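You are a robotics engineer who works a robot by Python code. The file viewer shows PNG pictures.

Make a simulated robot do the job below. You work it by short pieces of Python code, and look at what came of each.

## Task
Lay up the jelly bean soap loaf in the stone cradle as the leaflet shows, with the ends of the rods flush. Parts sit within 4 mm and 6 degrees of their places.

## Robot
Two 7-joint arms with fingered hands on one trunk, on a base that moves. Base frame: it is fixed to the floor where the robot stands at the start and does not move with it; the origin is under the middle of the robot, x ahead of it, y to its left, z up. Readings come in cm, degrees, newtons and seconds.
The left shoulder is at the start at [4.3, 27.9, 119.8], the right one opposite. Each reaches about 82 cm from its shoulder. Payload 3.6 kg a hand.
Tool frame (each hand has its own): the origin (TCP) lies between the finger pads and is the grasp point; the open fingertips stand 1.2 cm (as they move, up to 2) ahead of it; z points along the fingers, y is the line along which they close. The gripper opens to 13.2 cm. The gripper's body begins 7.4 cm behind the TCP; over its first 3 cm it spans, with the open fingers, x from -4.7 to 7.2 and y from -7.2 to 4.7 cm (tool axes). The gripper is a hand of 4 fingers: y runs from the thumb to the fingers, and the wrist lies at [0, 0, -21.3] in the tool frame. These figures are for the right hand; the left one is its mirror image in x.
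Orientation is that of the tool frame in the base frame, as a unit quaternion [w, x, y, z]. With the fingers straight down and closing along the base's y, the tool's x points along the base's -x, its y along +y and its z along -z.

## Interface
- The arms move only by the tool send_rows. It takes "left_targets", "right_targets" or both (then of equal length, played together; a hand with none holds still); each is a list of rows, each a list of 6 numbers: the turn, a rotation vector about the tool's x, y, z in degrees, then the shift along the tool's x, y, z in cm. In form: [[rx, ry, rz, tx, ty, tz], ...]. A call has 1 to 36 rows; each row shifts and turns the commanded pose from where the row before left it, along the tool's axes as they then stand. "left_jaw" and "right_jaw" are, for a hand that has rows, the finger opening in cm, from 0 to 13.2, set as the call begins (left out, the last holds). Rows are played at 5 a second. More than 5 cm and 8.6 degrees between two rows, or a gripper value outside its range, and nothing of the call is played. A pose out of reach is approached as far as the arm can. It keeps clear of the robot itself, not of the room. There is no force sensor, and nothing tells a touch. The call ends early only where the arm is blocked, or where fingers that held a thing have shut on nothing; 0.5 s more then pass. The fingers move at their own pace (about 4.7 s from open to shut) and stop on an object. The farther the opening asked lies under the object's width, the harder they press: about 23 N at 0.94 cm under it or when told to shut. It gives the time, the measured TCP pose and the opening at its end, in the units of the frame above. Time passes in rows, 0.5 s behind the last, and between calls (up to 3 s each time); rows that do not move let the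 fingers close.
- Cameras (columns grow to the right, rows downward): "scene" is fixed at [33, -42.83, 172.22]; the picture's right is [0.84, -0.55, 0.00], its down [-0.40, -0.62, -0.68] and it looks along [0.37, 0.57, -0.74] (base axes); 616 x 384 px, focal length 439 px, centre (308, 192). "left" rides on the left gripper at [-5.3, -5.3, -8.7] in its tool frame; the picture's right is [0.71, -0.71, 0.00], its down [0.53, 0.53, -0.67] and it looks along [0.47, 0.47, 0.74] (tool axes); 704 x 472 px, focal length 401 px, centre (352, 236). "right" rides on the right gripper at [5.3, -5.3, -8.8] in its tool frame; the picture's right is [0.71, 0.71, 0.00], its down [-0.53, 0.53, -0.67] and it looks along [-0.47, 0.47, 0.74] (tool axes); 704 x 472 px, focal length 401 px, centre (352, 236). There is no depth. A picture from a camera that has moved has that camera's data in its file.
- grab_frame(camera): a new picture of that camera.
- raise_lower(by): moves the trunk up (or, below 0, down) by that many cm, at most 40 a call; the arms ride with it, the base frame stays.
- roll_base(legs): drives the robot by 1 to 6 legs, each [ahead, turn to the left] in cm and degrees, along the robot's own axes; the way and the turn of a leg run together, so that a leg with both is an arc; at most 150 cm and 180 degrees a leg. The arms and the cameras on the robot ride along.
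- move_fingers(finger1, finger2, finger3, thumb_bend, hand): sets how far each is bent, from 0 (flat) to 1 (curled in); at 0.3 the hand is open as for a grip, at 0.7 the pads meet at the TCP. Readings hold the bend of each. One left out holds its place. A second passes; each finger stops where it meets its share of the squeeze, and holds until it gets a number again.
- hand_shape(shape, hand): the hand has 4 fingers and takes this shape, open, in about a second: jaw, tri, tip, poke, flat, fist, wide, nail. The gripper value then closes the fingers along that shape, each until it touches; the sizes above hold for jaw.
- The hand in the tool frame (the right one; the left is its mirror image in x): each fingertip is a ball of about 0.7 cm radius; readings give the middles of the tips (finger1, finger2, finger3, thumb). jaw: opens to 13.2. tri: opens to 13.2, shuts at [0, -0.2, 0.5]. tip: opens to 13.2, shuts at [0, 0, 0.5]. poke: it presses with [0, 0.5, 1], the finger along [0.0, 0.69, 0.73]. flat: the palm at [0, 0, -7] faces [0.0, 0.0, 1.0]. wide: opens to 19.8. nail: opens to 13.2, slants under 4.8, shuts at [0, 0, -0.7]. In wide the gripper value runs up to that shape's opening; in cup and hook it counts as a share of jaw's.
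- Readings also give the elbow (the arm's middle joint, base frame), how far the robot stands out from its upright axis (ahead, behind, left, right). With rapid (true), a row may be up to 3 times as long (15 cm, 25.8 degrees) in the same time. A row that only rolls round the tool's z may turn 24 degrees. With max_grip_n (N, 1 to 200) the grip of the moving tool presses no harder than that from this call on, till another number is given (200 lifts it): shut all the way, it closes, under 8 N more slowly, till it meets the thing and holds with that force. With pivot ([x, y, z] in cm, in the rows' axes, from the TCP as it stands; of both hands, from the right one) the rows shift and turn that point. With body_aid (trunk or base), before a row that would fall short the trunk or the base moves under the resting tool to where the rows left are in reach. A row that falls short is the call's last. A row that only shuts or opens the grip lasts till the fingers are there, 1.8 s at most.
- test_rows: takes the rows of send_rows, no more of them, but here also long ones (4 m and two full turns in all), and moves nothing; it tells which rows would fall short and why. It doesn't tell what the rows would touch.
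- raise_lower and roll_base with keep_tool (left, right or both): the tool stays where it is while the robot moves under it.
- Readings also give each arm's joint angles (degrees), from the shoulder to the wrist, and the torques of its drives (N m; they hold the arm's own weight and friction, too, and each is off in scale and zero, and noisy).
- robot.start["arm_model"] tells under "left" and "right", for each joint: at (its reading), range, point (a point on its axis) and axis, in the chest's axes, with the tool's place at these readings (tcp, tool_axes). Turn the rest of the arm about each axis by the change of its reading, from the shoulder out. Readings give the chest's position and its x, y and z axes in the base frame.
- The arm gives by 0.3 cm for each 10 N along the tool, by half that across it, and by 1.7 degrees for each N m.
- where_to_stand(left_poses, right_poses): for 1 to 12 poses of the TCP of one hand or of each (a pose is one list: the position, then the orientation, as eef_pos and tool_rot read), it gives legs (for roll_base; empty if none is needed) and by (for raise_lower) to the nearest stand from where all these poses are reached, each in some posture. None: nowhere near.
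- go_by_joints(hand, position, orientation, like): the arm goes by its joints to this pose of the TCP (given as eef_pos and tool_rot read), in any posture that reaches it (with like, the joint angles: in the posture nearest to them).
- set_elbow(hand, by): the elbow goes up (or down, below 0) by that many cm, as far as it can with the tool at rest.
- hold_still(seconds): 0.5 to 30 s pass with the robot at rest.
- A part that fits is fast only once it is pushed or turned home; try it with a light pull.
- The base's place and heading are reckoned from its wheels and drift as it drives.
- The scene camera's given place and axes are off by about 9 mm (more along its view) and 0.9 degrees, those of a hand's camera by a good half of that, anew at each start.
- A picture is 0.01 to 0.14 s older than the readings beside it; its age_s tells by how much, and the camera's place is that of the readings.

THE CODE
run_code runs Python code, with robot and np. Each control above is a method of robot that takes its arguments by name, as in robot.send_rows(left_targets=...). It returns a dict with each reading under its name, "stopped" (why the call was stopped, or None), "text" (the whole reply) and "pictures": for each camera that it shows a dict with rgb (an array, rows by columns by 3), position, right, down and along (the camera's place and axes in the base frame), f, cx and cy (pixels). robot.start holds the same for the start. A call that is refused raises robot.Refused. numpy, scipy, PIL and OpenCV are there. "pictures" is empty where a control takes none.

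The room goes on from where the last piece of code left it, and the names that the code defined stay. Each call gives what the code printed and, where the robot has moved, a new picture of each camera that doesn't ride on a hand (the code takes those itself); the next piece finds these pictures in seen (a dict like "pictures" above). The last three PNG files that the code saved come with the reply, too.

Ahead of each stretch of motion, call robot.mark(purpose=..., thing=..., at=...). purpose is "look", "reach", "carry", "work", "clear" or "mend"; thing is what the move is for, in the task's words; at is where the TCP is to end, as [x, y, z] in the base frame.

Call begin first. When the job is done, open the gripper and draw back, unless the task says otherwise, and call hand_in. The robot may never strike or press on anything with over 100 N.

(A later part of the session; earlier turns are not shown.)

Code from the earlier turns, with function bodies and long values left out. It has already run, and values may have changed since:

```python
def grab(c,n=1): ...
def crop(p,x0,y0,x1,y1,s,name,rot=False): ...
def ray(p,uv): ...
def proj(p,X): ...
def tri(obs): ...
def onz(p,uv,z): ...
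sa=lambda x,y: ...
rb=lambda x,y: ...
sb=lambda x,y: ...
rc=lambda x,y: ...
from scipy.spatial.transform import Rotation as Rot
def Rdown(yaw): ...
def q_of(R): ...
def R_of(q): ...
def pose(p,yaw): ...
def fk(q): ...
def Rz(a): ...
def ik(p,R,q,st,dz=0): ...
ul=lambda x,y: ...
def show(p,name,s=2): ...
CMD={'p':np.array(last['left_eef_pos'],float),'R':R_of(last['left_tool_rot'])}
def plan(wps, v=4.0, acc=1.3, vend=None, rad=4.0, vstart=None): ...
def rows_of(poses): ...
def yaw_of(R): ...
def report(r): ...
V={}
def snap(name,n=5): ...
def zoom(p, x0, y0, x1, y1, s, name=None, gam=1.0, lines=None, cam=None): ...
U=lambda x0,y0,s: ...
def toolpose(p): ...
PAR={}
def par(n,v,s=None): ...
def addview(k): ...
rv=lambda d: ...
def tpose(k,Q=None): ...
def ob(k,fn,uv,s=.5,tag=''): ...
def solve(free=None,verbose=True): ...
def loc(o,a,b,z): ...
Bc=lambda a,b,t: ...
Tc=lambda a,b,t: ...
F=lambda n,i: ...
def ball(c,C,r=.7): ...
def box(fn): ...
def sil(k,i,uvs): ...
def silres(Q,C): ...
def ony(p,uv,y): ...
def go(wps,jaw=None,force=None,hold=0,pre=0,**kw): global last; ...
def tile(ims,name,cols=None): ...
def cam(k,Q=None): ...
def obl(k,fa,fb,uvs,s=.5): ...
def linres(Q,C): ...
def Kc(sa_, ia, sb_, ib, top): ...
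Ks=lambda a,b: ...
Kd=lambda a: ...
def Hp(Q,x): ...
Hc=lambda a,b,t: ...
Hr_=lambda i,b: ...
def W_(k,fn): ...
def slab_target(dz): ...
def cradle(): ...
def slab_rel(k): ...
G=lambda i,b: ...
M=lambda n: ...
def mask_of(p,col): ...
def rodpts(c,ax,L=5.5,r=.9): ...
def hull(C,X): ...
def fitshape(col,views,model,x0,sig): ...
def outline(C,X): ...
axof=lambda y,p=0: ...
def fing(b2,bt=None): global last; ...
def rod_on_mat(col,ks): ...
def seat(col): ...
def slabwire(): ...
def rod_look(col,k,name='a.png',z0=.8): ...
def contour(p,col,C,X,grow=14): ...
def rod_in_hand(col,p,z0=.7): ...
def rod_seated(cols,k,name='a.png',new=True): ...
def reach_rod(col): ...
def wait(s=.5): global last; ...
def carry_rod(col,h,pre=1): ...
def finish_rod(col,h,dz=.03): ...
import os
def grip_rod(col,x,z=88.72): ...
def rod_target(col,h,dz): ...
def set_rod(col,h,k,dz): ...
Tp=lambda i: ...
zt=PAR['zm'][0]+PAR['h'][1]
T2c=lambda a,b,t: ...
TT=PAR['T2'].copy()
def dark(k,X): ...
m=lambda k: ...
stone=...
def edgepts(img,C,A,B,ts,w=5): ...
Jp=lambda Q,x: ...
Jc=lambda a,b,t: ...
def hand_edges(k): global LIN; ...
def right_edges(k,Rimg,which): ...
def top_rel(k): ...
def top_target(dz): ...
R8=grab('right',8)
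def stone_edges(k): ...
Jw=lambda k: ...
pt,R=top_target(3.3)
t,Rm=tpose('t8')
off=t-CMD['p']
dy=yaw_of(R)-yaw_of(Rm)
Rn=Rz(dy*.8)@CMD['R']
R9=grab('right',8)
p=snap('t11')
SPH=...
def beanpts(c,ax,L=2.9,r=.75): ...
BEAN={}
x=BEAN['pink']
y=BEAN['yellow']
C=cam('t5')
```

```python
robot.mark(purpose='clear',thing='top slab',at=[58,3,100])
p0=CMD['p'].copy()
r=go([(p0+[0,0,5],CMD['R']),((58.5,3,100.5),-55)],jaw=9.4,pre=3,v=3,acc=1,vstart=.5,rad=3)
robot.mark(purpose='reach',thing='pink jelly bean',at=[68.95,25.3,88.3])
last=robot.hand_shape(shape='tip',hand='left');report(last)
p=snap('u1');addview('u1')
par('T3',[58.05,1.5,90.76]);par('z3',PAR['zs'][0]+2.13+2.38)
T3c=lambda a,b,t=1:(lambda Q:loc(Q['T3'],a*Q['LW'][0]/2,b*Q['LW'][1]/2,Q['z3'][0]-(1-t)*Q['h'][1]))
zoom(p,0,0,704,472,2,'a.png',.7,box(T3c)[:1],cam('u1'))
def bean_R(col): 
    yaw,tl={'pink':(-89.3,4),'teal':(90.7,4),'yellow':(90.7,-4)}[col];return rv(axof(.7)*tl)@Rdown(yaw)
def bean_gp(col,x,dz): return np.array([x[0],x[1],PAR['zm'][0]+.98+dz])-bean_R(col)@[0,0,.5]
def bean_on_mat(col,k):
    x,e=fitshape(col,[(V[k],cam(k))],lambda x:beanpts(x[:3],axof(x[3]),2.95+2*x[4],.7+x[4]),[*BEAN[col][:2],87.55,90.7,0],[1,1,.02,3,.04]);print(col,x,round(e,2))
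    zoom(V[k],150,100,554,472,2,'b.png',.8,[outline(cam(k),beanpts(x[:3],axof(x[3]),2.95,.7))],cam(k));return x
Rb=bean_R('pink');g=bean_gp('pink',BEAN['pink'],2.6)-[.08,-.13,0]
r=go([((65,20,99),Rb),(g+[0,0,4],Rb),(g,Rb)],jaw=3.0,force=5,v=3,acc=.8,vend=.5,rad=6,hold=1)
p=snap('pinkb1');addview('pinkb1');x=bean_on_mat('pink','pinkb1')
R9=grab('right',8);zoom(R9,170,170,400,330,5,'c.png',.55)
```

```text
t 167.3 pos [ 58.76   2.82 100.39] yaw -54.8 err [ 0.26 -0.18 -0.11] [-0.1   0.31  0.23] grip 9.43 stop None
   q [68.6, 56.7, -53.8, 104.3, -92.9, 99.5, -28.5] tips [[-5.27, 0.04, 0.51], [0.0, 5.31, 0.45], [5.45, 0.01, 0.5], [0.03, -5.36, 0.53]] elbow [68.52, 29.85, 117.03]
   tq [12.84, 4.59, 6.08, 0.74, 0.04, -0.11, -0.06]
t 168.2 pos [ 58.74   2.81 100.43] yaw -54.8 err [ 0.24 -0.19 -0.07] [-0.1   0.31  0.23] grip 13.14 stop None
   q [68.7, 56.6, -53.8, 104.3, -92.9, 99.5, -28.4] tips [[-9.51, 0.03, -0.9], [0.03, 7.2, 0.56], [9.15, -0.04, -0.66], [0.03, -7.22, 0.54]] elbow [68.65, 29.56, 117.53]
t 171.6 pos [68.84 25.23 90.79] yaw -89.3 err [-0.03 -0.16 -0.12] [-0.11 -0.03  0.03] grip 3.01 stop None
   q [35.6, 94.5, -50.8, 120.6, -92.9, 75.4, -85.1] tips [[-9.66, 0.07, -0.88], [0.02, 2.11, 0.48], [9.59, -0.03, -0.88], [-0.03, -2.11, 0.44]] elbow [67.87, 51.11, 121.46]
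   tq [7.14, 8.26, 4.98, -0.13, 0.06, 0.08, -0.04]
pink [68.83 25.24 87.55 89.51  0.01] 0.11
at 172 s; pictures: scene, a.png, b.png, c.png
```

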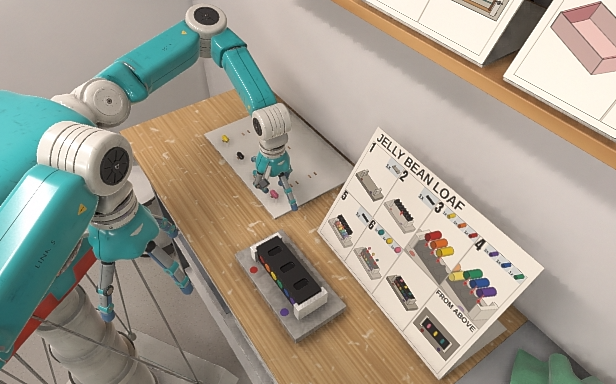

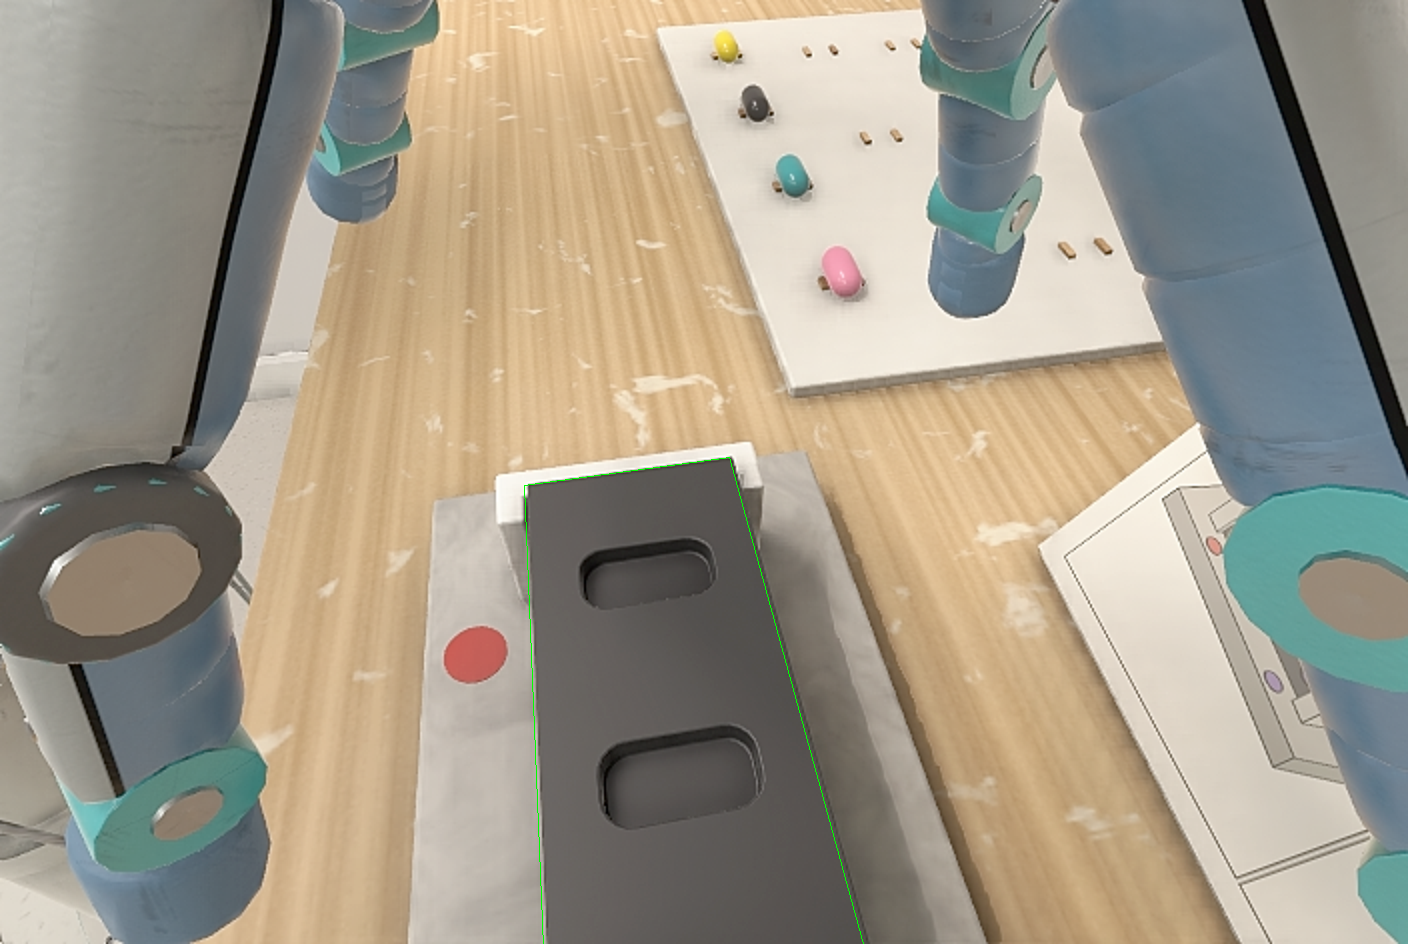

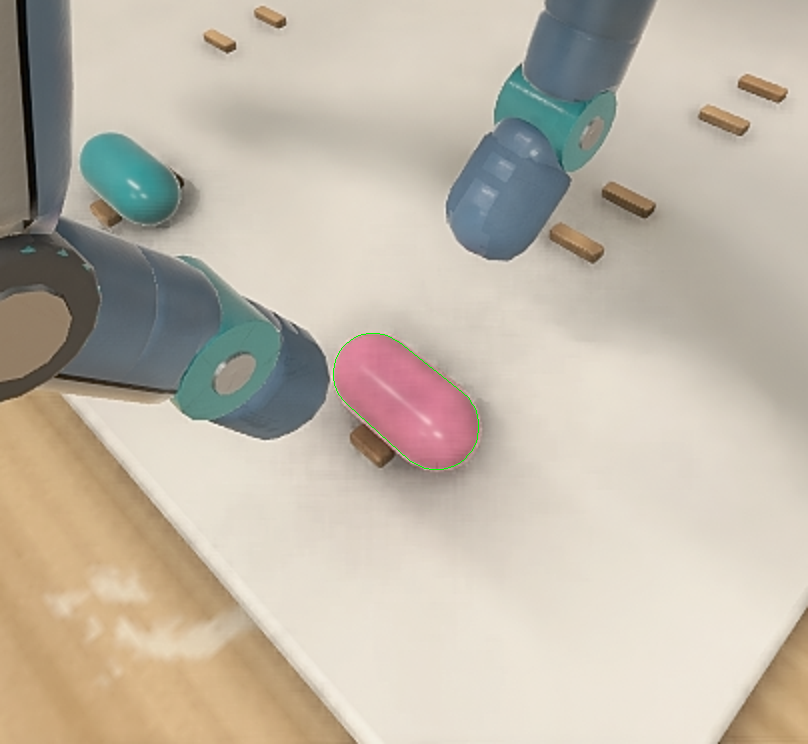

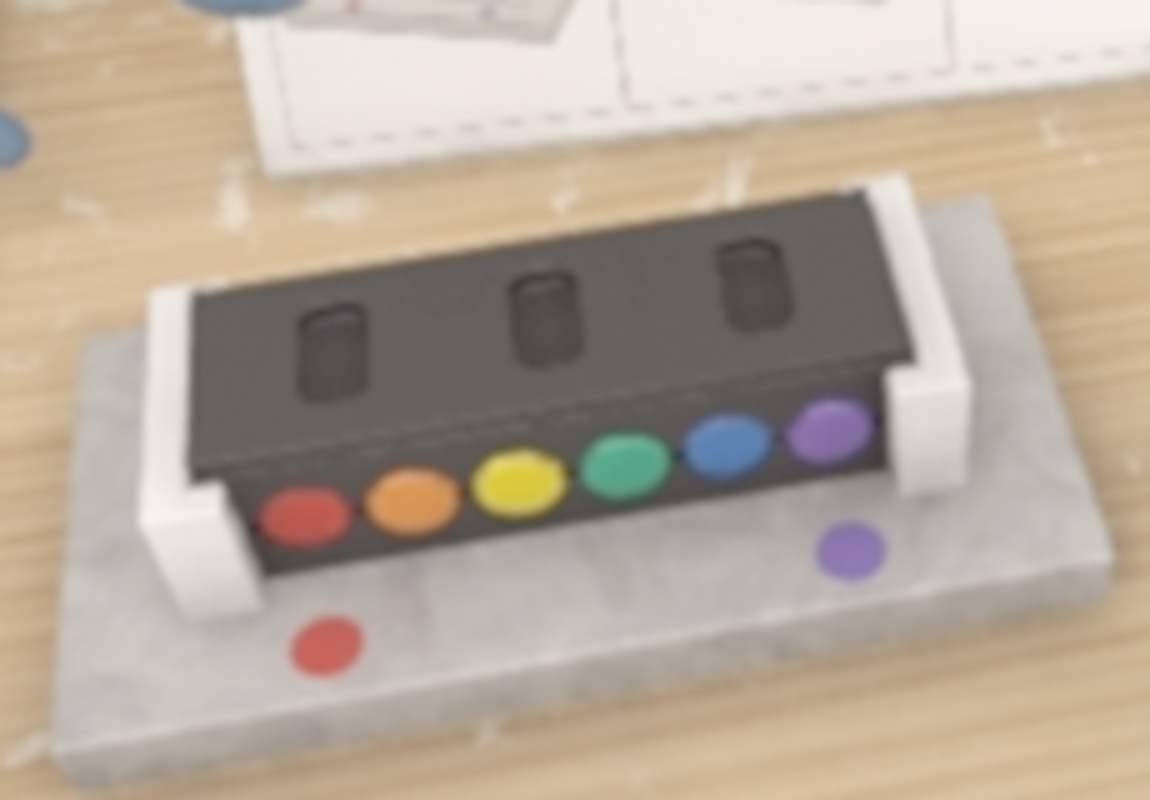

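```python
def bean_in_hand(col,p):
    y0=(p['tips'][1,1]+p['tips'][3,1])/2
    x,e=fitshape(col,[(p,cam('tool'))],lambda x:beanpts(x[:3],axof(x[3],x[4]),2.95+2*x[5],.7+x[5]),[0,y0,.78,0,0,.01],[.2,.04,.2,4,6,.025]);print('in hand',x,round(e,2),'y by tips',round(y0,2));return x
def grip_bean(col,x):
    k=col+'b1';off=tpose(k)[0]-V[k]['cp'];off[2]*=.5;print('off',off)
    go([(bean_gp(col,x,0)-off,bean_R(col))],v=1,acc=.6,vend=.25)
    go([],jaw=0,force=5,hold=3)
    k=col+'b2';p=snap(k);addview(k);h=bean_in_hand(col,p);C=cam('tool')
    zoom(p,220,130,480,360,4,'a.png',.8,[outline(C,beanpts(h[:3],axof(h[3],h[4]),2.95,.7))],C);return h
h=grip_bean('pink',x)
```

```text
off [-0.06 -0.17 -0.06]
t 173.2 pos [68.94 25.28 88.4 ] yaw -89.2 err [ 0.05 -0.09  0.02] [-0.11 -0.03  0.11] grip 3.01 stop None
   q [33.9, 92.0, -52.2, 119.1, -96.2, 73.6, -84.7] tips [[-9.66, 0.07, -0.88], [0.02, 2.11, 0.48], [9.59, -0.03, -0.88], [-0.03, -2.11, 0.44]] elbow [68.43, 50.68, 120.19]
   tq [6.55, 8.43, 4.69, 0.24, -0.02, -0.08, -0.05]
t 175.1 pos [68.94 25.28 88.44] yaw -89.2 err [ 0.05 -0.09  0.06] [-0.11 -0.03  0.11] grip 0.7 stop None
   q [33.9, 92.1, -52.2, 119.1, -96.2, 73.6, -84.7] tips [[-8.49, 0.03, -0.04], [0.0, 1.15, 0.64], [8.79, -0.01, -0.23], [0.01, -1.07, 0.61]] elbow [68.33, 51.04, 120.17]
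   tq [6.55, 8.84, 4.53, 0.57, 0.02, -0.03, -0.06]
in hand [-0.    0.04  0.86  2.09  4.33  0.01] 0.13 y by tips 0.04
at 175 s; pictures: scene, a.png
```

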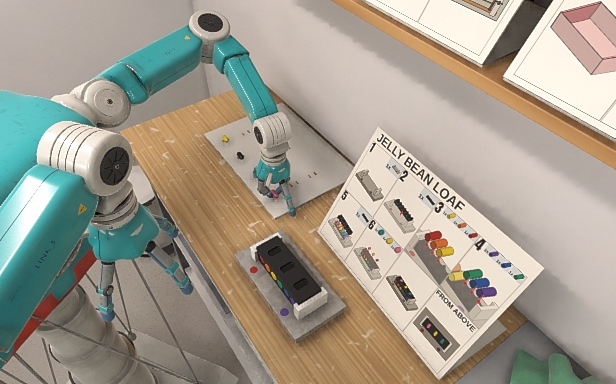

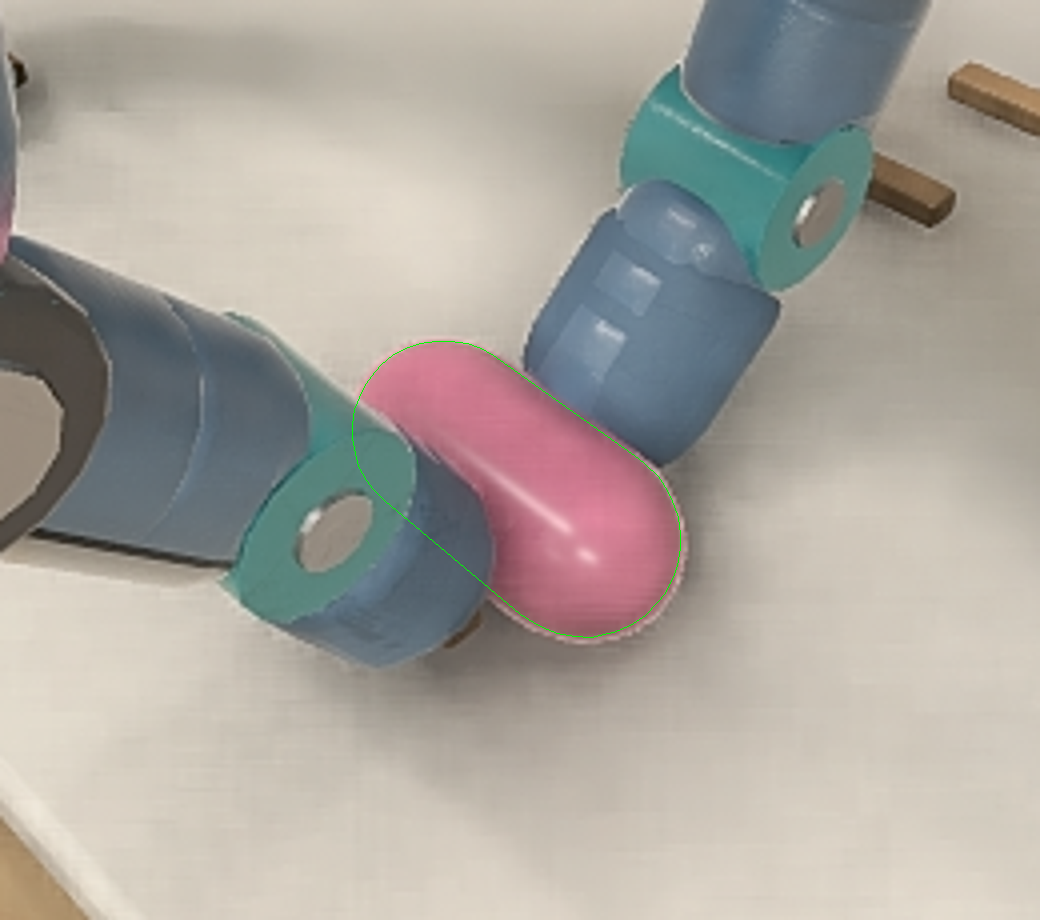

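```python
PK={'pink':1,'yellow':0,'teal':-1}
def pocket(col): return loc(PAR['T3'],PK[col]*5.0,0,PAR['z3'][0]+.1)
def lift_bean(col):
    robot.mark(purpose='carry',thing=col+' jelly bean',at=[float(v) for v in pocket(col)+[0,0,1.2]])
    go([(CMD['p']+[0,0,2.4],CMD['R'])],v=.8,acc=.6)
    k=col+'b3';p=snap(k);addview(k);h=bean_in_hand(col,p);C=cam('tool')
    zoom(p,100,100,480,360,3,'c.png',.8,[outline(C,beanpts(h[:3],axof(h[3],h[4]),2.95,.7))],C);return h
h=lift_bean('pink')
```

```text
t 176.5 pos [68.87 25.12 90.78] yaw -89.3 err [-0.02 -0.25  0.  ] [-0.11 -0.03  0.03] grip 0.7 stop None
   q [35.3, 94.3, -50.5, 120.3, -93.1, 75.4, -85.2] tips [[-8.01, 0.01, 0.16], [0.0, 1.15, 0.64], [8.0, 0.04, 0.12], [0.01, -1.07, 0.61]] elbow [68.06, 51.04, 121.79]
   tq [7.44, 9.0, 5.02, 0.43, 0.08, 0.06, 0.01]
in hand [-0.01  0.04  0.86  1.84  3.9   0.  ] 0.15 y by tips 0.04
at 177 s; pictures: scene, c.png
```

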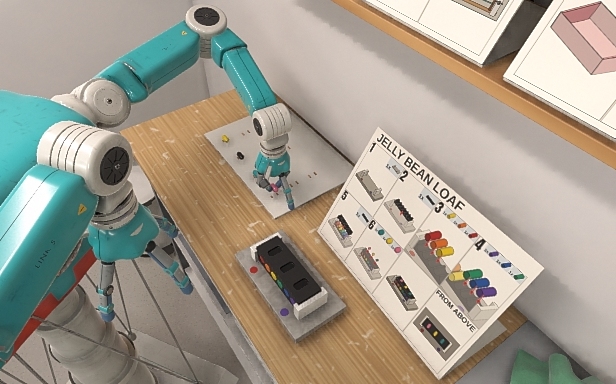

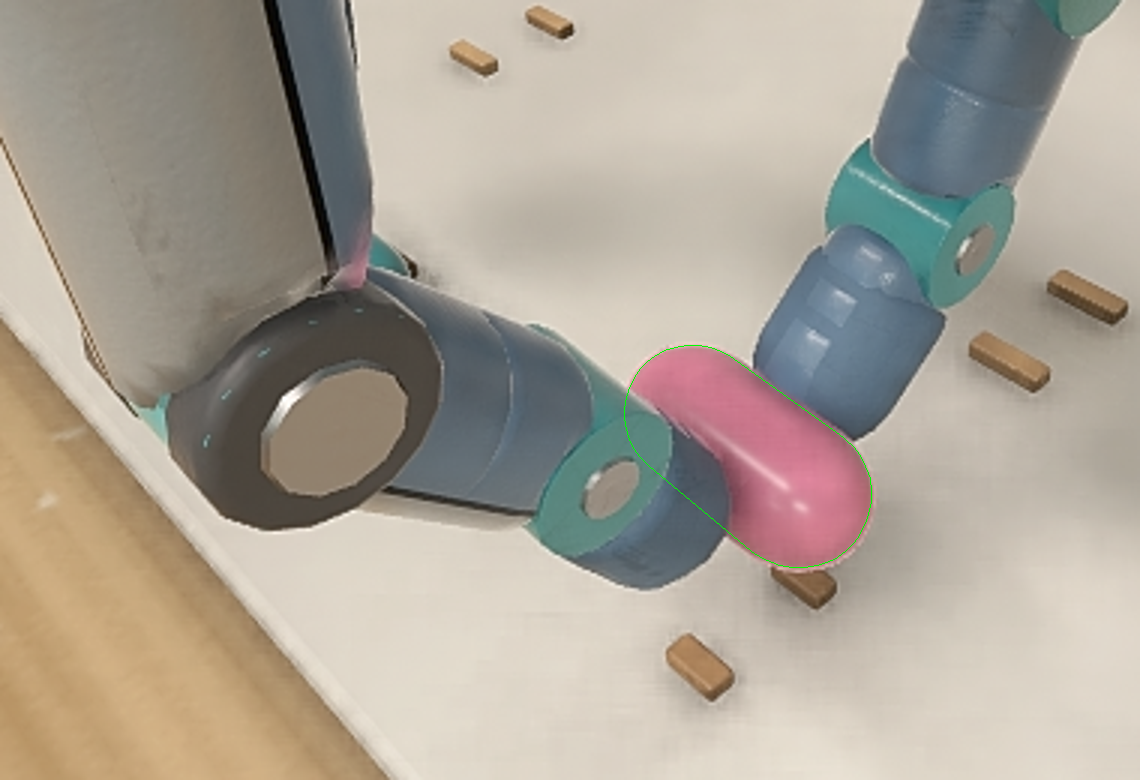

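```python
def bean_target(col,h,dz):
    a=Rdown(0)@axof(h[3]);yaw=PAR['T3'][2]-90-np.degrees(np.arctan2(-a[1],-a[0]));R=Rdown(yaw)
    a=R@axof(h[3],h[4]);R=Rot.from_rotvec(np.cross(a,-axof(PAR['T3'][2]-90))).as_matrix()@R
    p=pocket(col)-R@h[:3];p[2]=PAR['z3'][0]+1.33+dz;return p,R
def pocketwire(): 
    return [[loc(PAR['T3'],i*5+a,b,PAR['z3'][0]) for a,b in((-.88,-1.67),(.88,-1.67),(.88,1.67),(-.88,1.67),(-.88,-1.67))] for i in(-1,0,1)]+[[T3c(*c)(PAR) for c in((-1,1),(1,1),(1,-1),(-1,-1))]]
def bean_look(col,k,name='a.png'):
    p=snap(k);addview(k);h=bean_in_hand(col,p);t,R=tpose(k);C=cam(k)
    c=t+R@h[:3];a=R@axof(h[3],h[4]);print('bean - seat',c-pocket(col),'yaw',round(np.degrees(np.arctan2(-a[1],-a[0]))-PAR['T3'][2]+90,1))
    ls=[l for l in pocketwire() if ((np.array(l)-C['position'])@C['along']).min()>1]
    zoom(p,100,50,604,472,3,name,.65,[outline(C,beanpts(c,a,2.95,.7))]+ls,C);return h
def carry_bean(col,h):
    pt,R=bean_target(col,h,2.6);pt-=[.15,-.18,0];p0=CMD['p'].copy()
    Rm=Rot.concatenate([Rot.from_matrix(R),Rot.from_matrix(CMD['R'])]).mean([.6,.4]).as_matrix()
    go([(np.r_[p0[:2],97],CMD['R']),((61,max(16,.6*pt[1]+.4*p0[1]),99.5),Rm),(np.r_[pt[:2],99.5],R),(pt,R)],v=3.6,acc=1,vend=.6,rad=5)
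carry_bean('pink',h);h=bean_look('pink','pinkb4')
```

```text
t 181.1 pos [58.03  6.48 96.66] yaw 2.6 err [ 0.15 -0.16  0.02] [-0.16  0.23  0.04] grip 0.7 stop None
   q [61.4, 62.0, -54.1, 111.2, -92.3, 93.2, 28.9] tips [[-8.01, 0.01, 0.16], [0.0, 1.15, 0.64], [8.0, 0.04, 0.12], [0.01, -1.07, 0.61]] elbow [69.85, 33.81, 115.56]
   tq [11.84, 5.35, 5.34, 1.01, 0.0, -0.05, -0.04]
in hand [-0.01  0.03  0.87  3.57  7.7   0.04] 0.19 y by tips 0.04
bean - seat [0.03 0.06 2.88] yaw -1.8
at 181 s; pictures: scene, a.png
```

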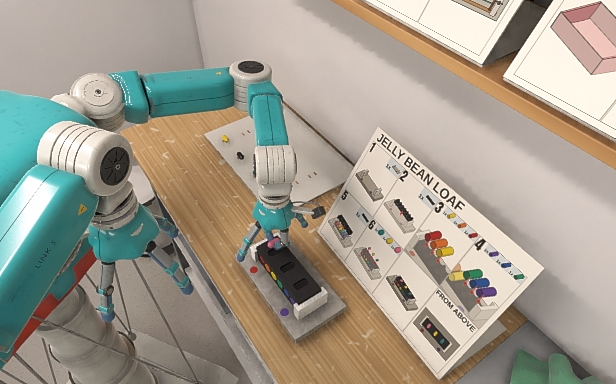

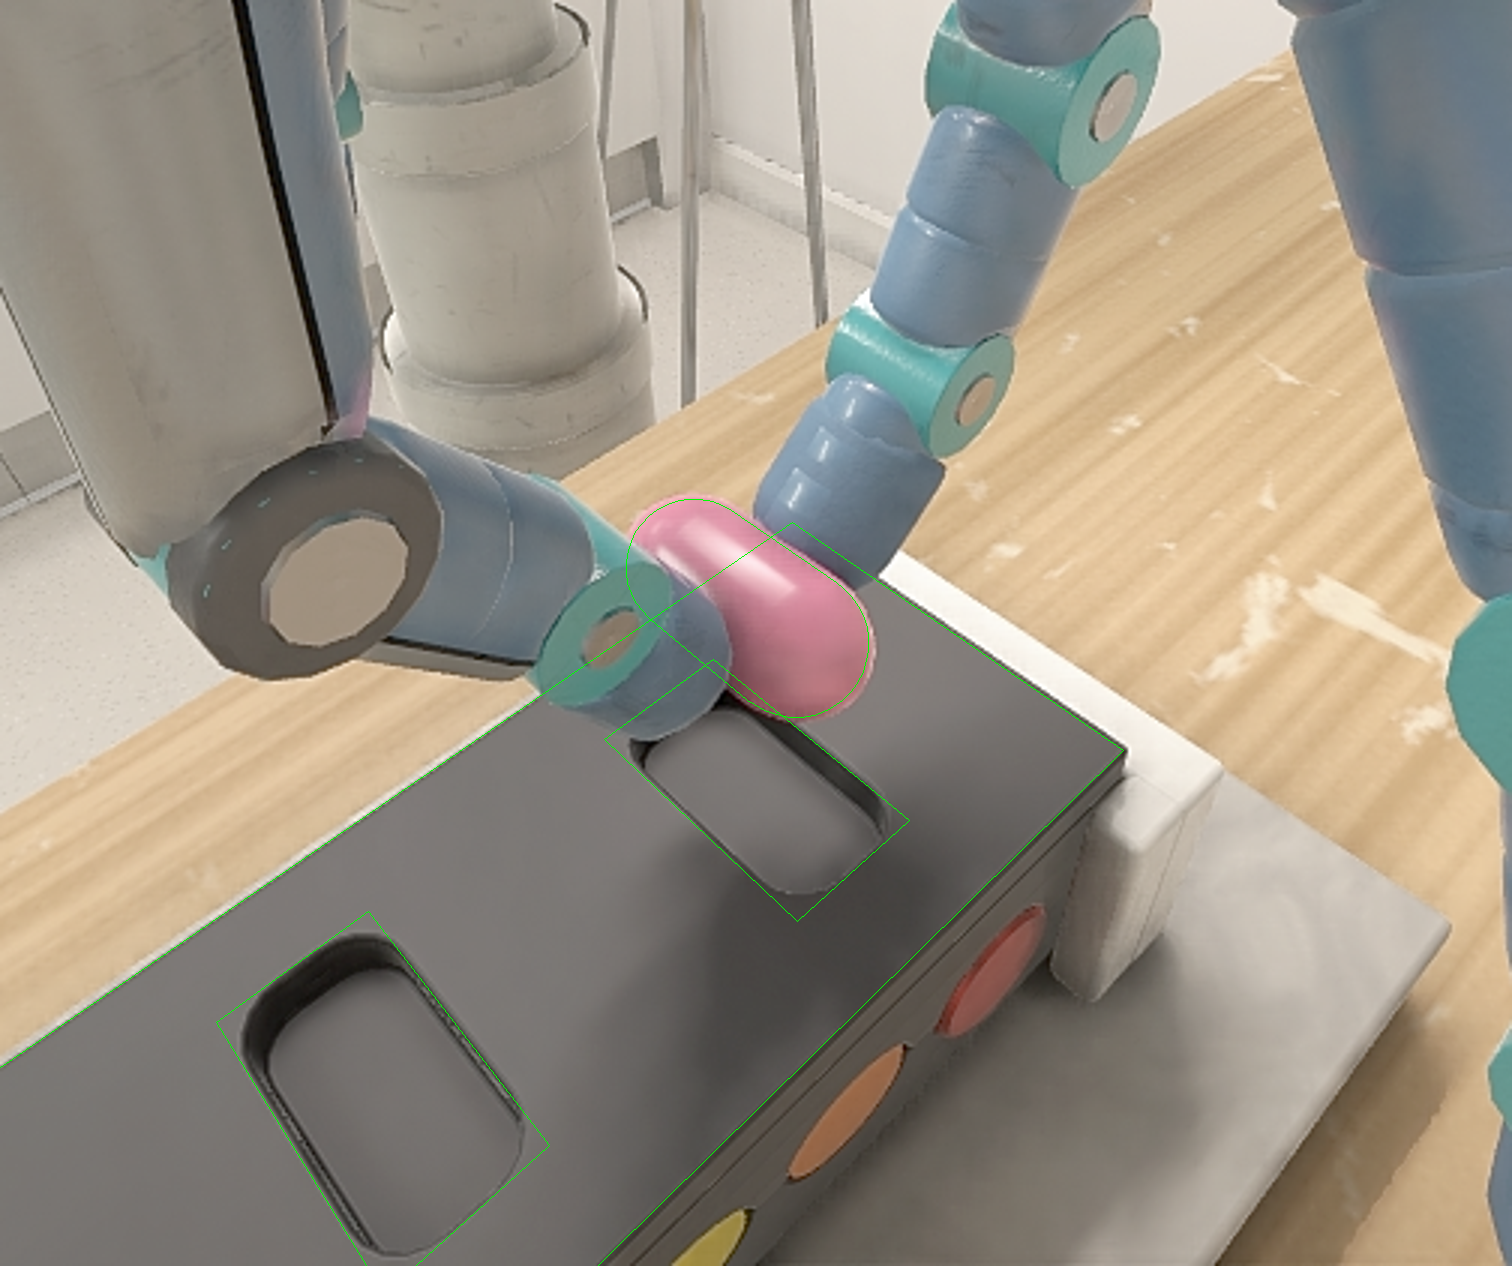

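```python
def set_bean(col,h):
    k=col+'b4';pt,R=bean_target(col,h,0);off=(tpose(k)[0]-V[k]['cp'])*.6+np.array([.17,-.17,-.02])*.4;print('off',off)
    go([(pt-off+[0,0,1.2],R),(pt-off,R)],v=.8,acc=.5,vend=.15,rad=.5)
    return bean_look(col,col+'b5','b.png')
h=set_bean('pink',np.array([-.01,.04,.86,.8,4.]))
t,R=tpose('pinkb5');e=t+R@h[:3]-pocket('pink')
if np.abs(e[:2]).max()<.15:
    robot.mark(purpose='clear',thing='pink jelly bean',at=[58,6.5,99])
    go([],jaw=3.0,hold=2)
    p=snap('pinkb6');addview('pinkb6');C=cam('pinkb6')
    x,e=fitshape('pink',[(p,C)],lambda x:beanpts(pocket('pink')+x[:3],axof(.76+x[3]),2.95+2*x[4],.7+x[4]),[0,0,0,0,.02],[.3,.3,.04,8,.03]);print(x,e)
    zoom(p,200,130,500,380,4,'a.png',.65,[outline(C,beanpts(pocket('pink')+x[:3],axof(.76+x[3]),2.95,.7))]+pocketwire()[2:3],C);os.remove('b.png')
```

```text
off [ 0.18 -0.13 -0.06]
t 182.8 pos [57.97  6.56 94.04] yaw 1.6 err [ 0.11 -0.03 -0.06] [-0.    0.02  0.05] grip 0.73 stop None
   q [59.3, 60.9, -55.6, 110.7, -95.1, 91.2, 27.7] tips [[-8.01, 0.01, 0.16], [0.0, 1.15, 0.64], [8.0, 0.04, 0.12], [0.01, -1.07, 0.61]] elbow [69.45, 33.81, 114.49]
   tq [11.99, 4.15, 4.65, 0.35, 0.05, -0.15, 0.04]
in hand [-0.02  0.03  0.84  0.87  3.28  0.04] 0.14 y by tips 0.04
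bean - seat [-0.15  0.05  0.39] yaw 0.0
at 183 s; pictures: scene, b.png
```

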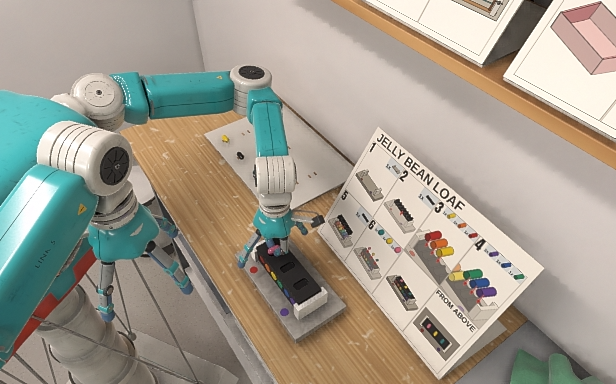

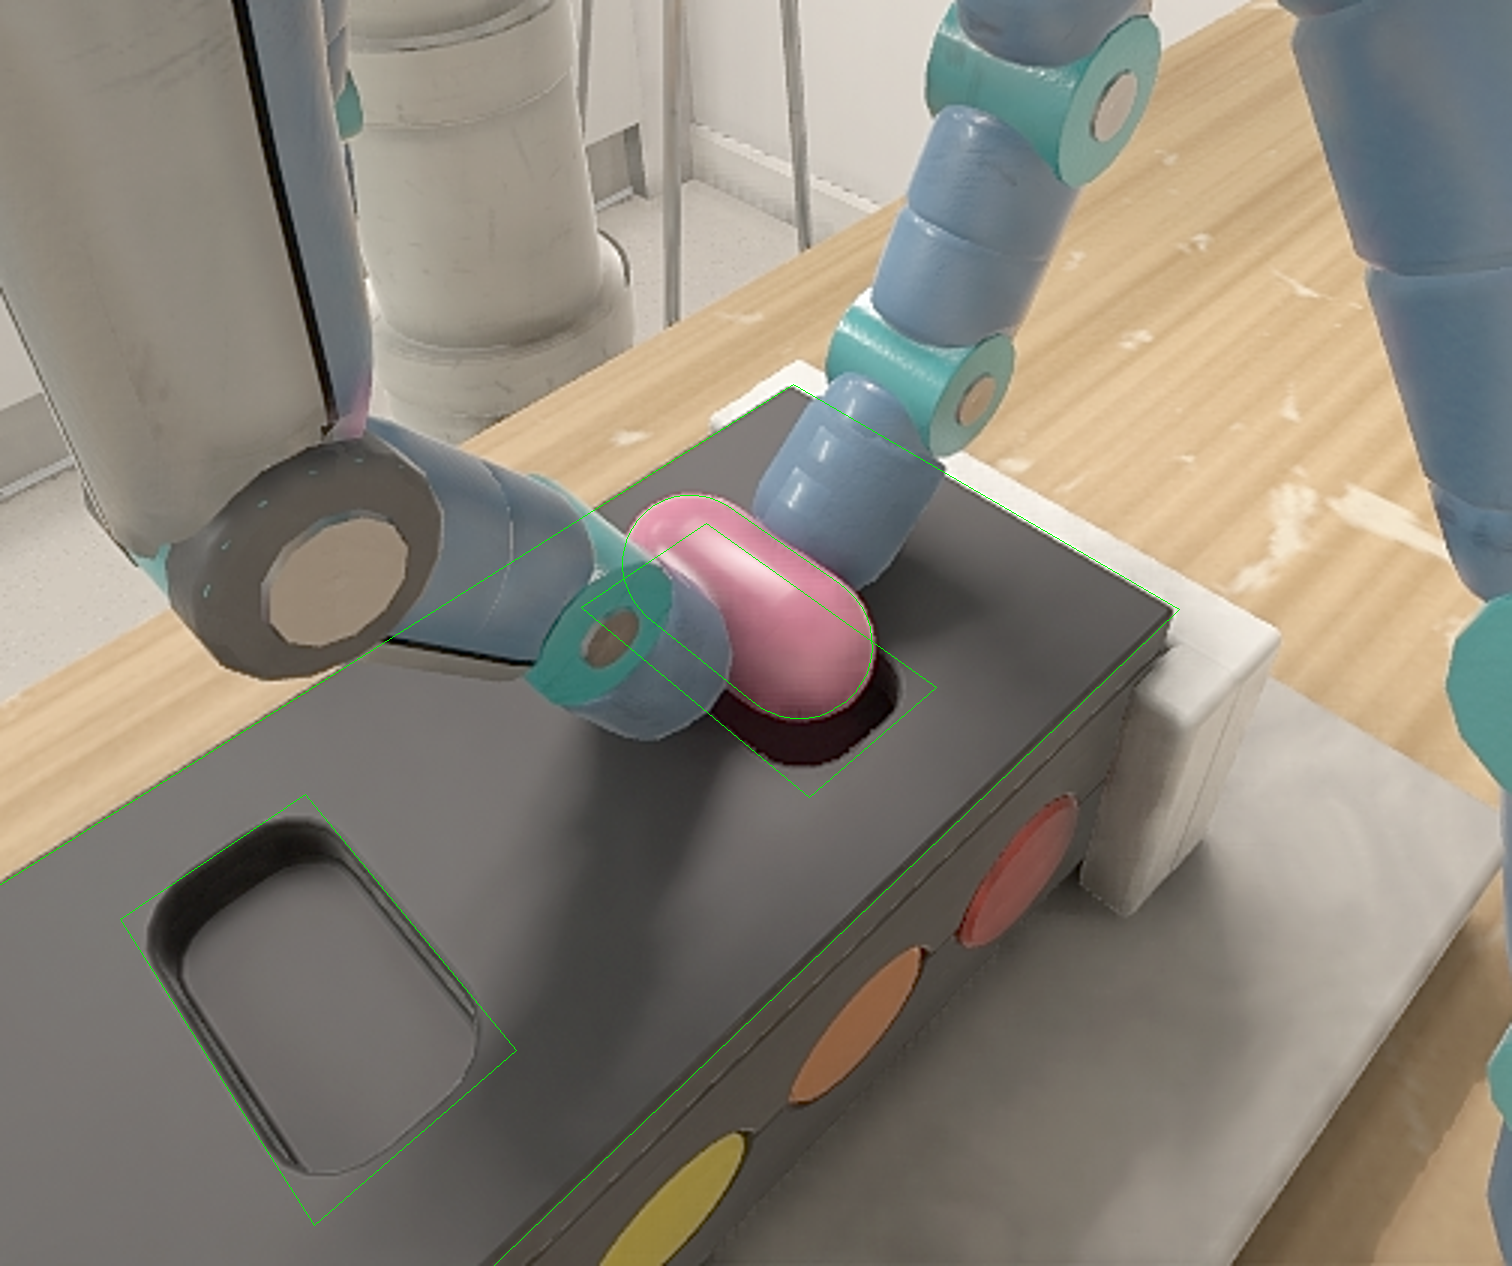

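```python
PAR['T3'][0]-=.03
def bean_seated(col,k,name='a.png'):
    p=V[k];C=cam(k)
    x,e=fitshape(col,[(p,C)],lambda x:beanpts(pocket(col)+x[:3],axof(.76+x[3]),2.95+2*x[4],.7+x[4]),[0,0,0,0,.02],[.3,.3,.04,8,.03]);print(col,'off pocket',x,round(e,2))
    if name: zoom(p,200,130,500,380,4,name,.65,[outline(C,beanpts(pocket(col)+x[:3],axof(.76+x[3]),2.95,.7)),pocketwire()[PK[col]+1]],C)
def release_bean(col):
    robot.mark(purpose='clear',thing=col+' jelly bean',at=[float(v) for v in pocket(col)+[0,0,6]])
    go([],jaw=3.0,hold=2);snap(col+'b6');addview(col+'b6');bean_seated(col,col+'b6')
release_bean('pink')
```

```text
t 184.5 pos [57.82  6.5  93.96] yaw 1.6 err [-0.04 -0.09 -0.14] [-0.    0.02  0.05] grip 3.16 stop None
   q [59.2, 60.8, -55.7, 110.7, -95.2, 91.1, 27.7] tips [[-8.96, -0.03, -0.46], [-0.03, 1.62, 0.23], [9.12, -0.02, -0.46], [-0.07, -1.89, 0.29]] elbow [69.42, 33.83, 114.02]
   tq [11.68, 4.66, 5.41, 0.92, 0.0, -0.02, -0.04]
pink off pocket [-0.15  0.12  0.   -0.22  0.06] 0.14
at 184 s; pictures: scene, a.png
```

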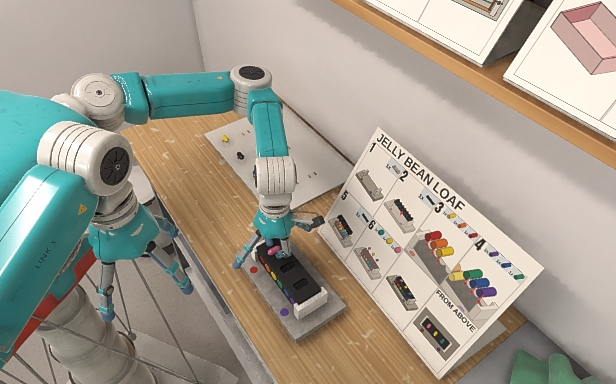

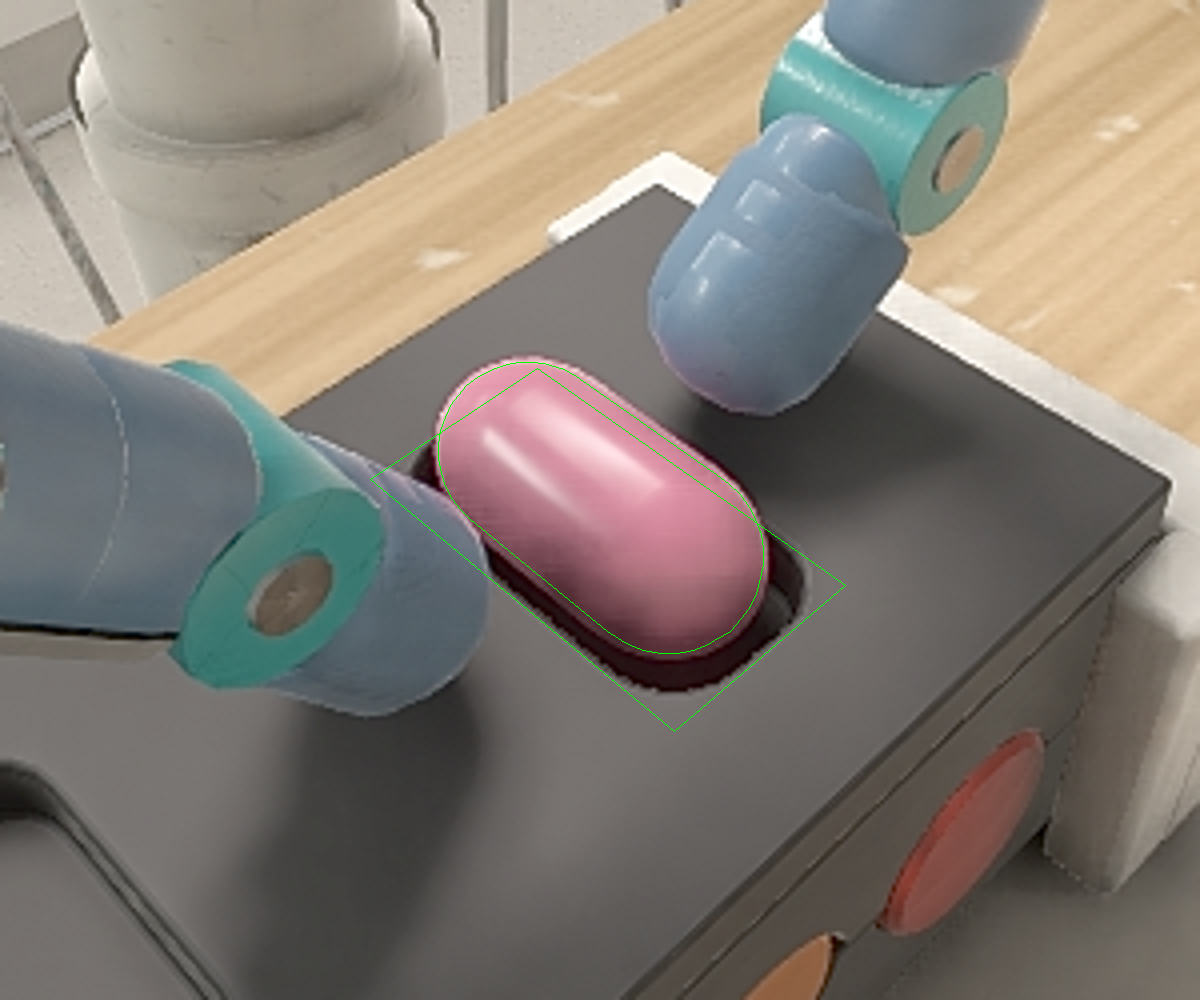

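```python
def reach_bean(col):
    Rb=bean_R(col);g=bean_gp(col,BEAN[col],2.6)-[.08,-.13,0];p0=CMD['p'].copy()
    Rm=Rot.concatenate([Rot.from_matrix(Rb),Rot.from_matrix(CMD['R'])]).mean([.4,.6]).as_matrix()
    w=[(np.r_[p0[:2],99.5],CMD['R']),((61,max(17,.6*p0[1]+.4*g[1]),99.5),Rm),(g+[0,0,5],Rb),(g,Rb)]
    print(robot.test_rows(left_targets=rows_of(plan(w)))['text'][:200])
    robot.mark(purpose='reach',thing=col+' jelly bean',at=[float(v) for v in g-[0,0,2.6]])
    go(w,jaw=3.0,force=5,v=4,acc=1.1,vstart=.6,vend=.6,rad=5)
    k=col+'b1';snap(k);addview(k);return bean_on_mat(col,k)
x=reach_bean('yellow')
R9=grab('right',8);zoom(R9,170,170,400,330,5,'c.png',.6,[outline(cam('R'),beanpts(pocket('pink'),axof(.76),2.95,.7))],cam('R'))
```

```text
every row is in reach
left fingertips at the last pose, as now bent (base frame): [[68.5, 61.3, 90.6], [67.0, 52.3, 90.7], [68.7, 43.3, 92.0], [70.4, 52.3, 90.6]]
t 189.2 pos [68.59 52.23 90.97] yaw 90.7 err [ 0.1  -0.18  0.06] [-0.13  0.11  0.03] grip 3.0 stop None
   q [34.9, 136.5, -99.9, 124.0, -58.9, 25.7, 27.7] tips [[-9.73, -0.03, -1.0], [0.04, 2.1, 0.44], [9.57, 0.02, -0.87], [0.02, -2.14, 0.51]] elbow [55.09, 59.59, 137.17]
   tq [-1.18, 8.56, 1.98, -1.04, -0.09, -0.12, -0.04]
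yellow [68.55 52.21 87.55 91.67 -0.02] 0.23
at 189 s; pictures: scene, b.png, c.png
```

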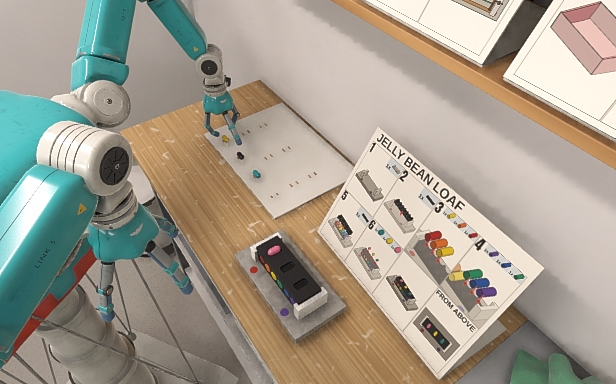

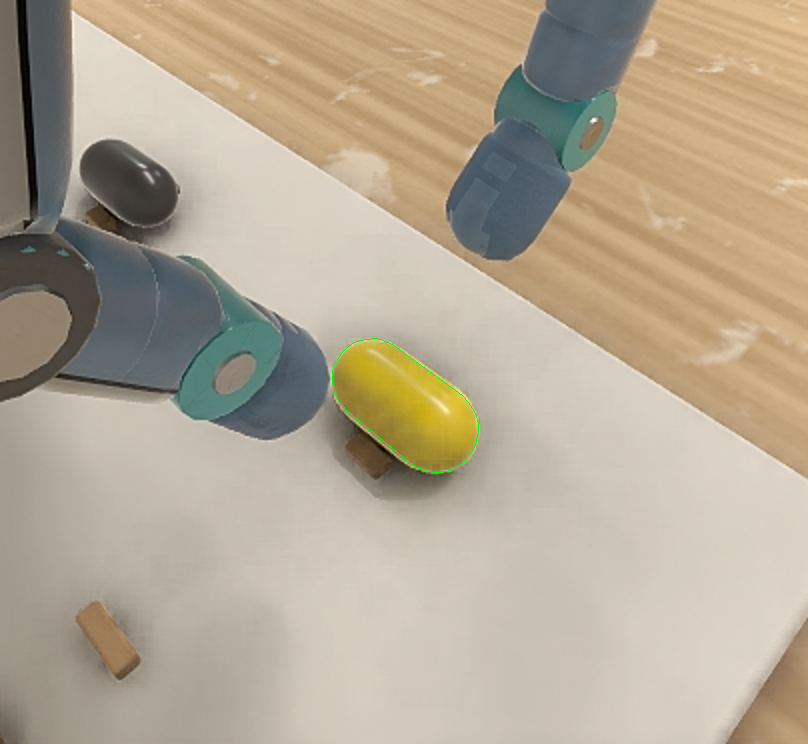

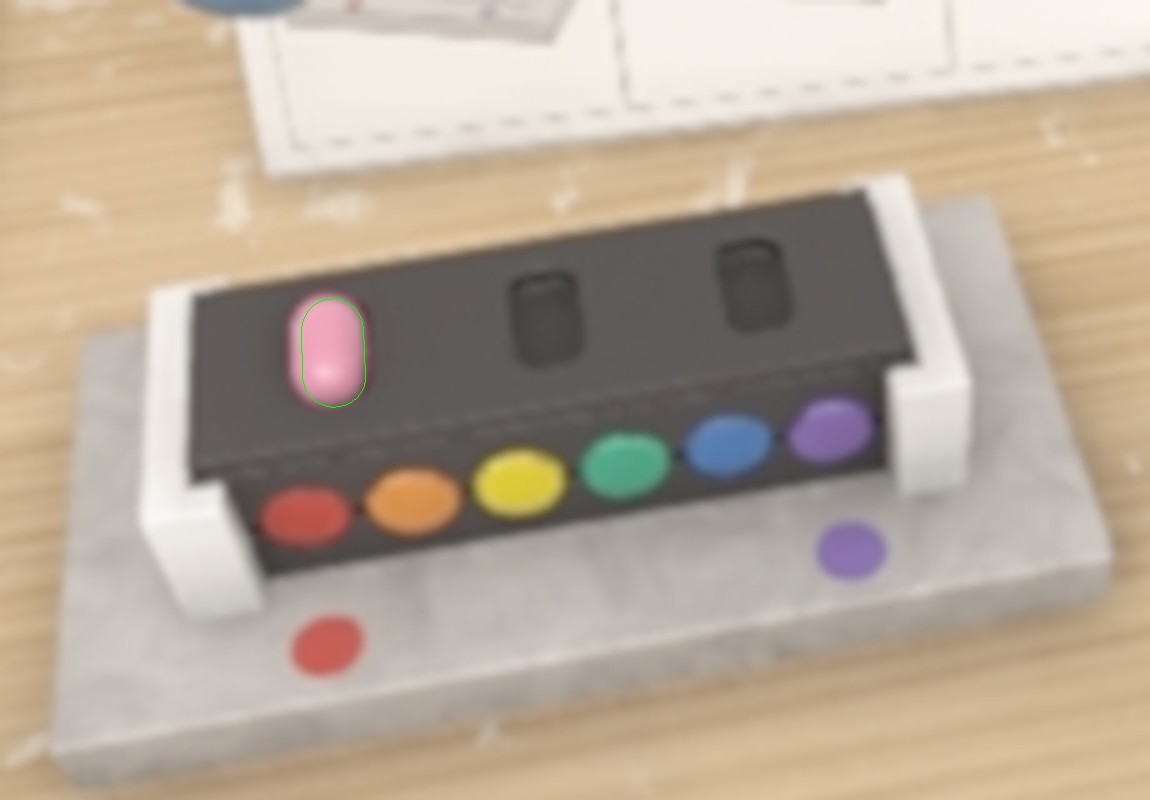

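```python
def grip_bean(col,x):
    k=col+'b1';off=tpose(k)[0]-V[k]['cp'];off[2]*=.5;print('off',off,last['left_bend'])
    go([(bean_gp(col,x,0.02)-off,bean_R(col))],v=1,acc=.6,vend=.25)
    fing(.72,.675)
    k=col+'b2';p=snap(k);addview(k);h=bean_in_hand(col,p);C=cam('tool')
    zoom(p,220,130,480,360,3,'a.png',.8,[outline(C,beanpts(h[:3],axof(h[3],h[4]),2.95,.7))],C);return h
h=grip_bean('yellow',x)
tp=np.array(last['left_fingertips'])
if 2.0<tp[1,1]-tp[3,1]<2.62 and abs(h[2]-.85)<.25: h=lift_bean('yellow')
```

```text
off [ 0.09 -0.14  0.02] [0.05, 0.61, 0.05, 0.61]
t 190.7 pos [68.47 52.31 88.27] yaw 90.7 err [ 0.01 -0.07 -0.04] [-0.13  0.11  0.03] grip 3.0 stop None
   q [32.3, 131.8, -100.9, 122.8, -61.2, 20.7, 30.0] tips [[-9.73, -0.03, -1.0], [0.04, 2.1, 0.44], [9.57, 0.02, -0.87], [0.02, -2.14, 0.51]] elbow [57.2, 59.23, 135.85]
   tq [-0.17, 8.86, 1.73, -1.37, 0.09, -0.07, -0.04]
t 192.0 pos [68.47 52.3  88.28] yaw 90.7 err [ 0.01 -0.08 -0.03] [-0.13 -0.06  0.03] grip 8.41 stop None
   q [32.3, 131.8, -100.9, 122.8, -61.2, 20.7, 30.0] tips [[-9.73, -0.03, -1.0], [-0.02, 1.65, 0.55], [9.57, 0.02, -0.87], [-0.04, -1.48, 0.48]] elbow [57.2, 59.23, 135.85]
   bend [0.05, 0.64, 0.05, 0.64] tq [-0.01, 9.16, 1.79, -1.63, 0.03, -0.03, -0.03]
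in hand [0.16 0.07 0.98 0.74 8.02 0.01] 0.16 y by tips 0.08
at 192 s; pictures: scene, a.png
```

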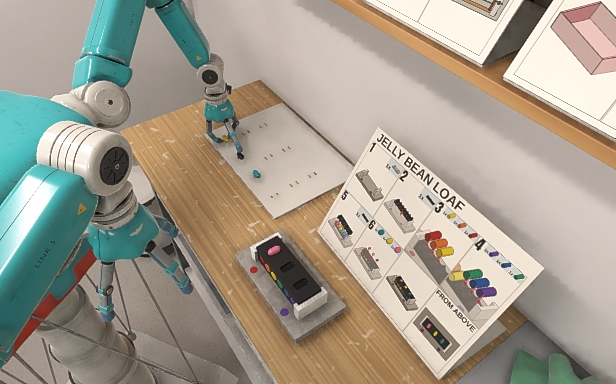

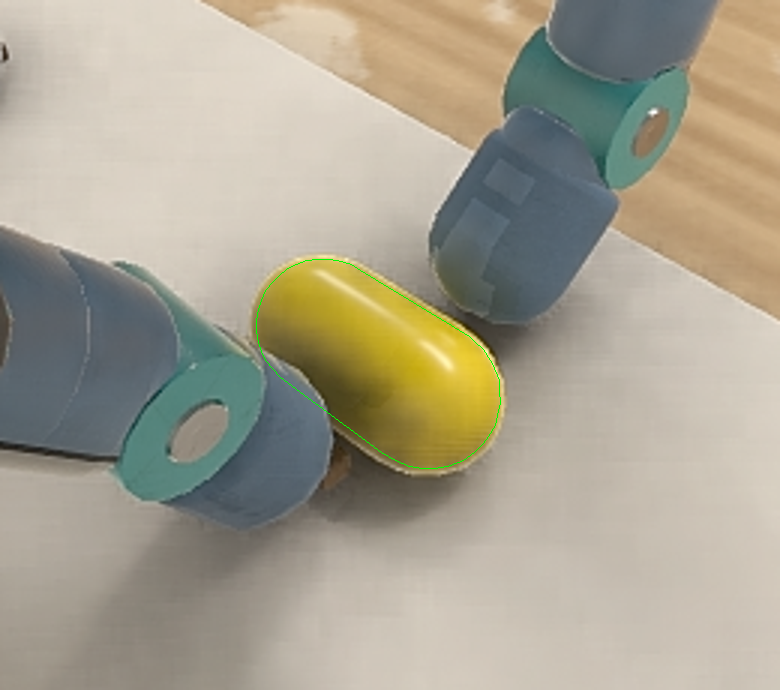

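```python
def gap(): tp=np.array(last['left_fingertips']);return tp[1,1]-tp[3,1]
wait(1.0)
p=snap('yellowb2');addview('yellowb2');h=bean_in_hand('yellow',p);zoom(p,220,130,480,360,3,'a.png',.8)
if 2.0<gap()<2.65 and abs(h[2]-.85)<.25: h=lift_bean('yellow')
```

```text
t 193.0 pos [68.62 52.19 88.31] yaw 90.6 err [ 0.16 -0.19 -0.  ] [-0.05  0.02 -0.05] grip 8.37 stop None
   q [32.4, 131.9, -100.9, 122.8, -61.2, 20.8, 30.0] tips [[-9.73, -0.03, -1.0], [0.05, 1.29, 0.57], [9.57, 0.02, -0.87], [-0.02, -1.17, 0.62]] elbow [57.09, 59.11, 135.57]
   bend [0.05, 0.66, 0.05, 0.68]
in hand [ 0.03  0.07  0.85  2.93  9.53 -0.  ] 0.14 y by tips 0.06
t 194.3 pos [68.45 52.22 90.6 ] yaw 90.7 err [-0.01 -0.16 -0.11] [-0.05  0.03  0.03] grip 8.39 stop None
   q [33.8, 136.1, -99.5, 124.1, -58.7, 24.8, 27.7] tips [[-9.73, -0.03, -1.0], [-0.02, 1.3, 0.71], [9.57, 0.02, -0.87], [-0.08, -1.2, 0.37]] elbow [55.36, 59.65, 137.21]
   tq [-0.03, 8.76, 1.78, -1.38, 0.08, 0.06, -0.06]
in hand [-0.01  0.06  0.77  1.44 10.02  0.  ] 0.13 y by tips 0.05
at 194 s; pictures: scene, a.png, c.png
```

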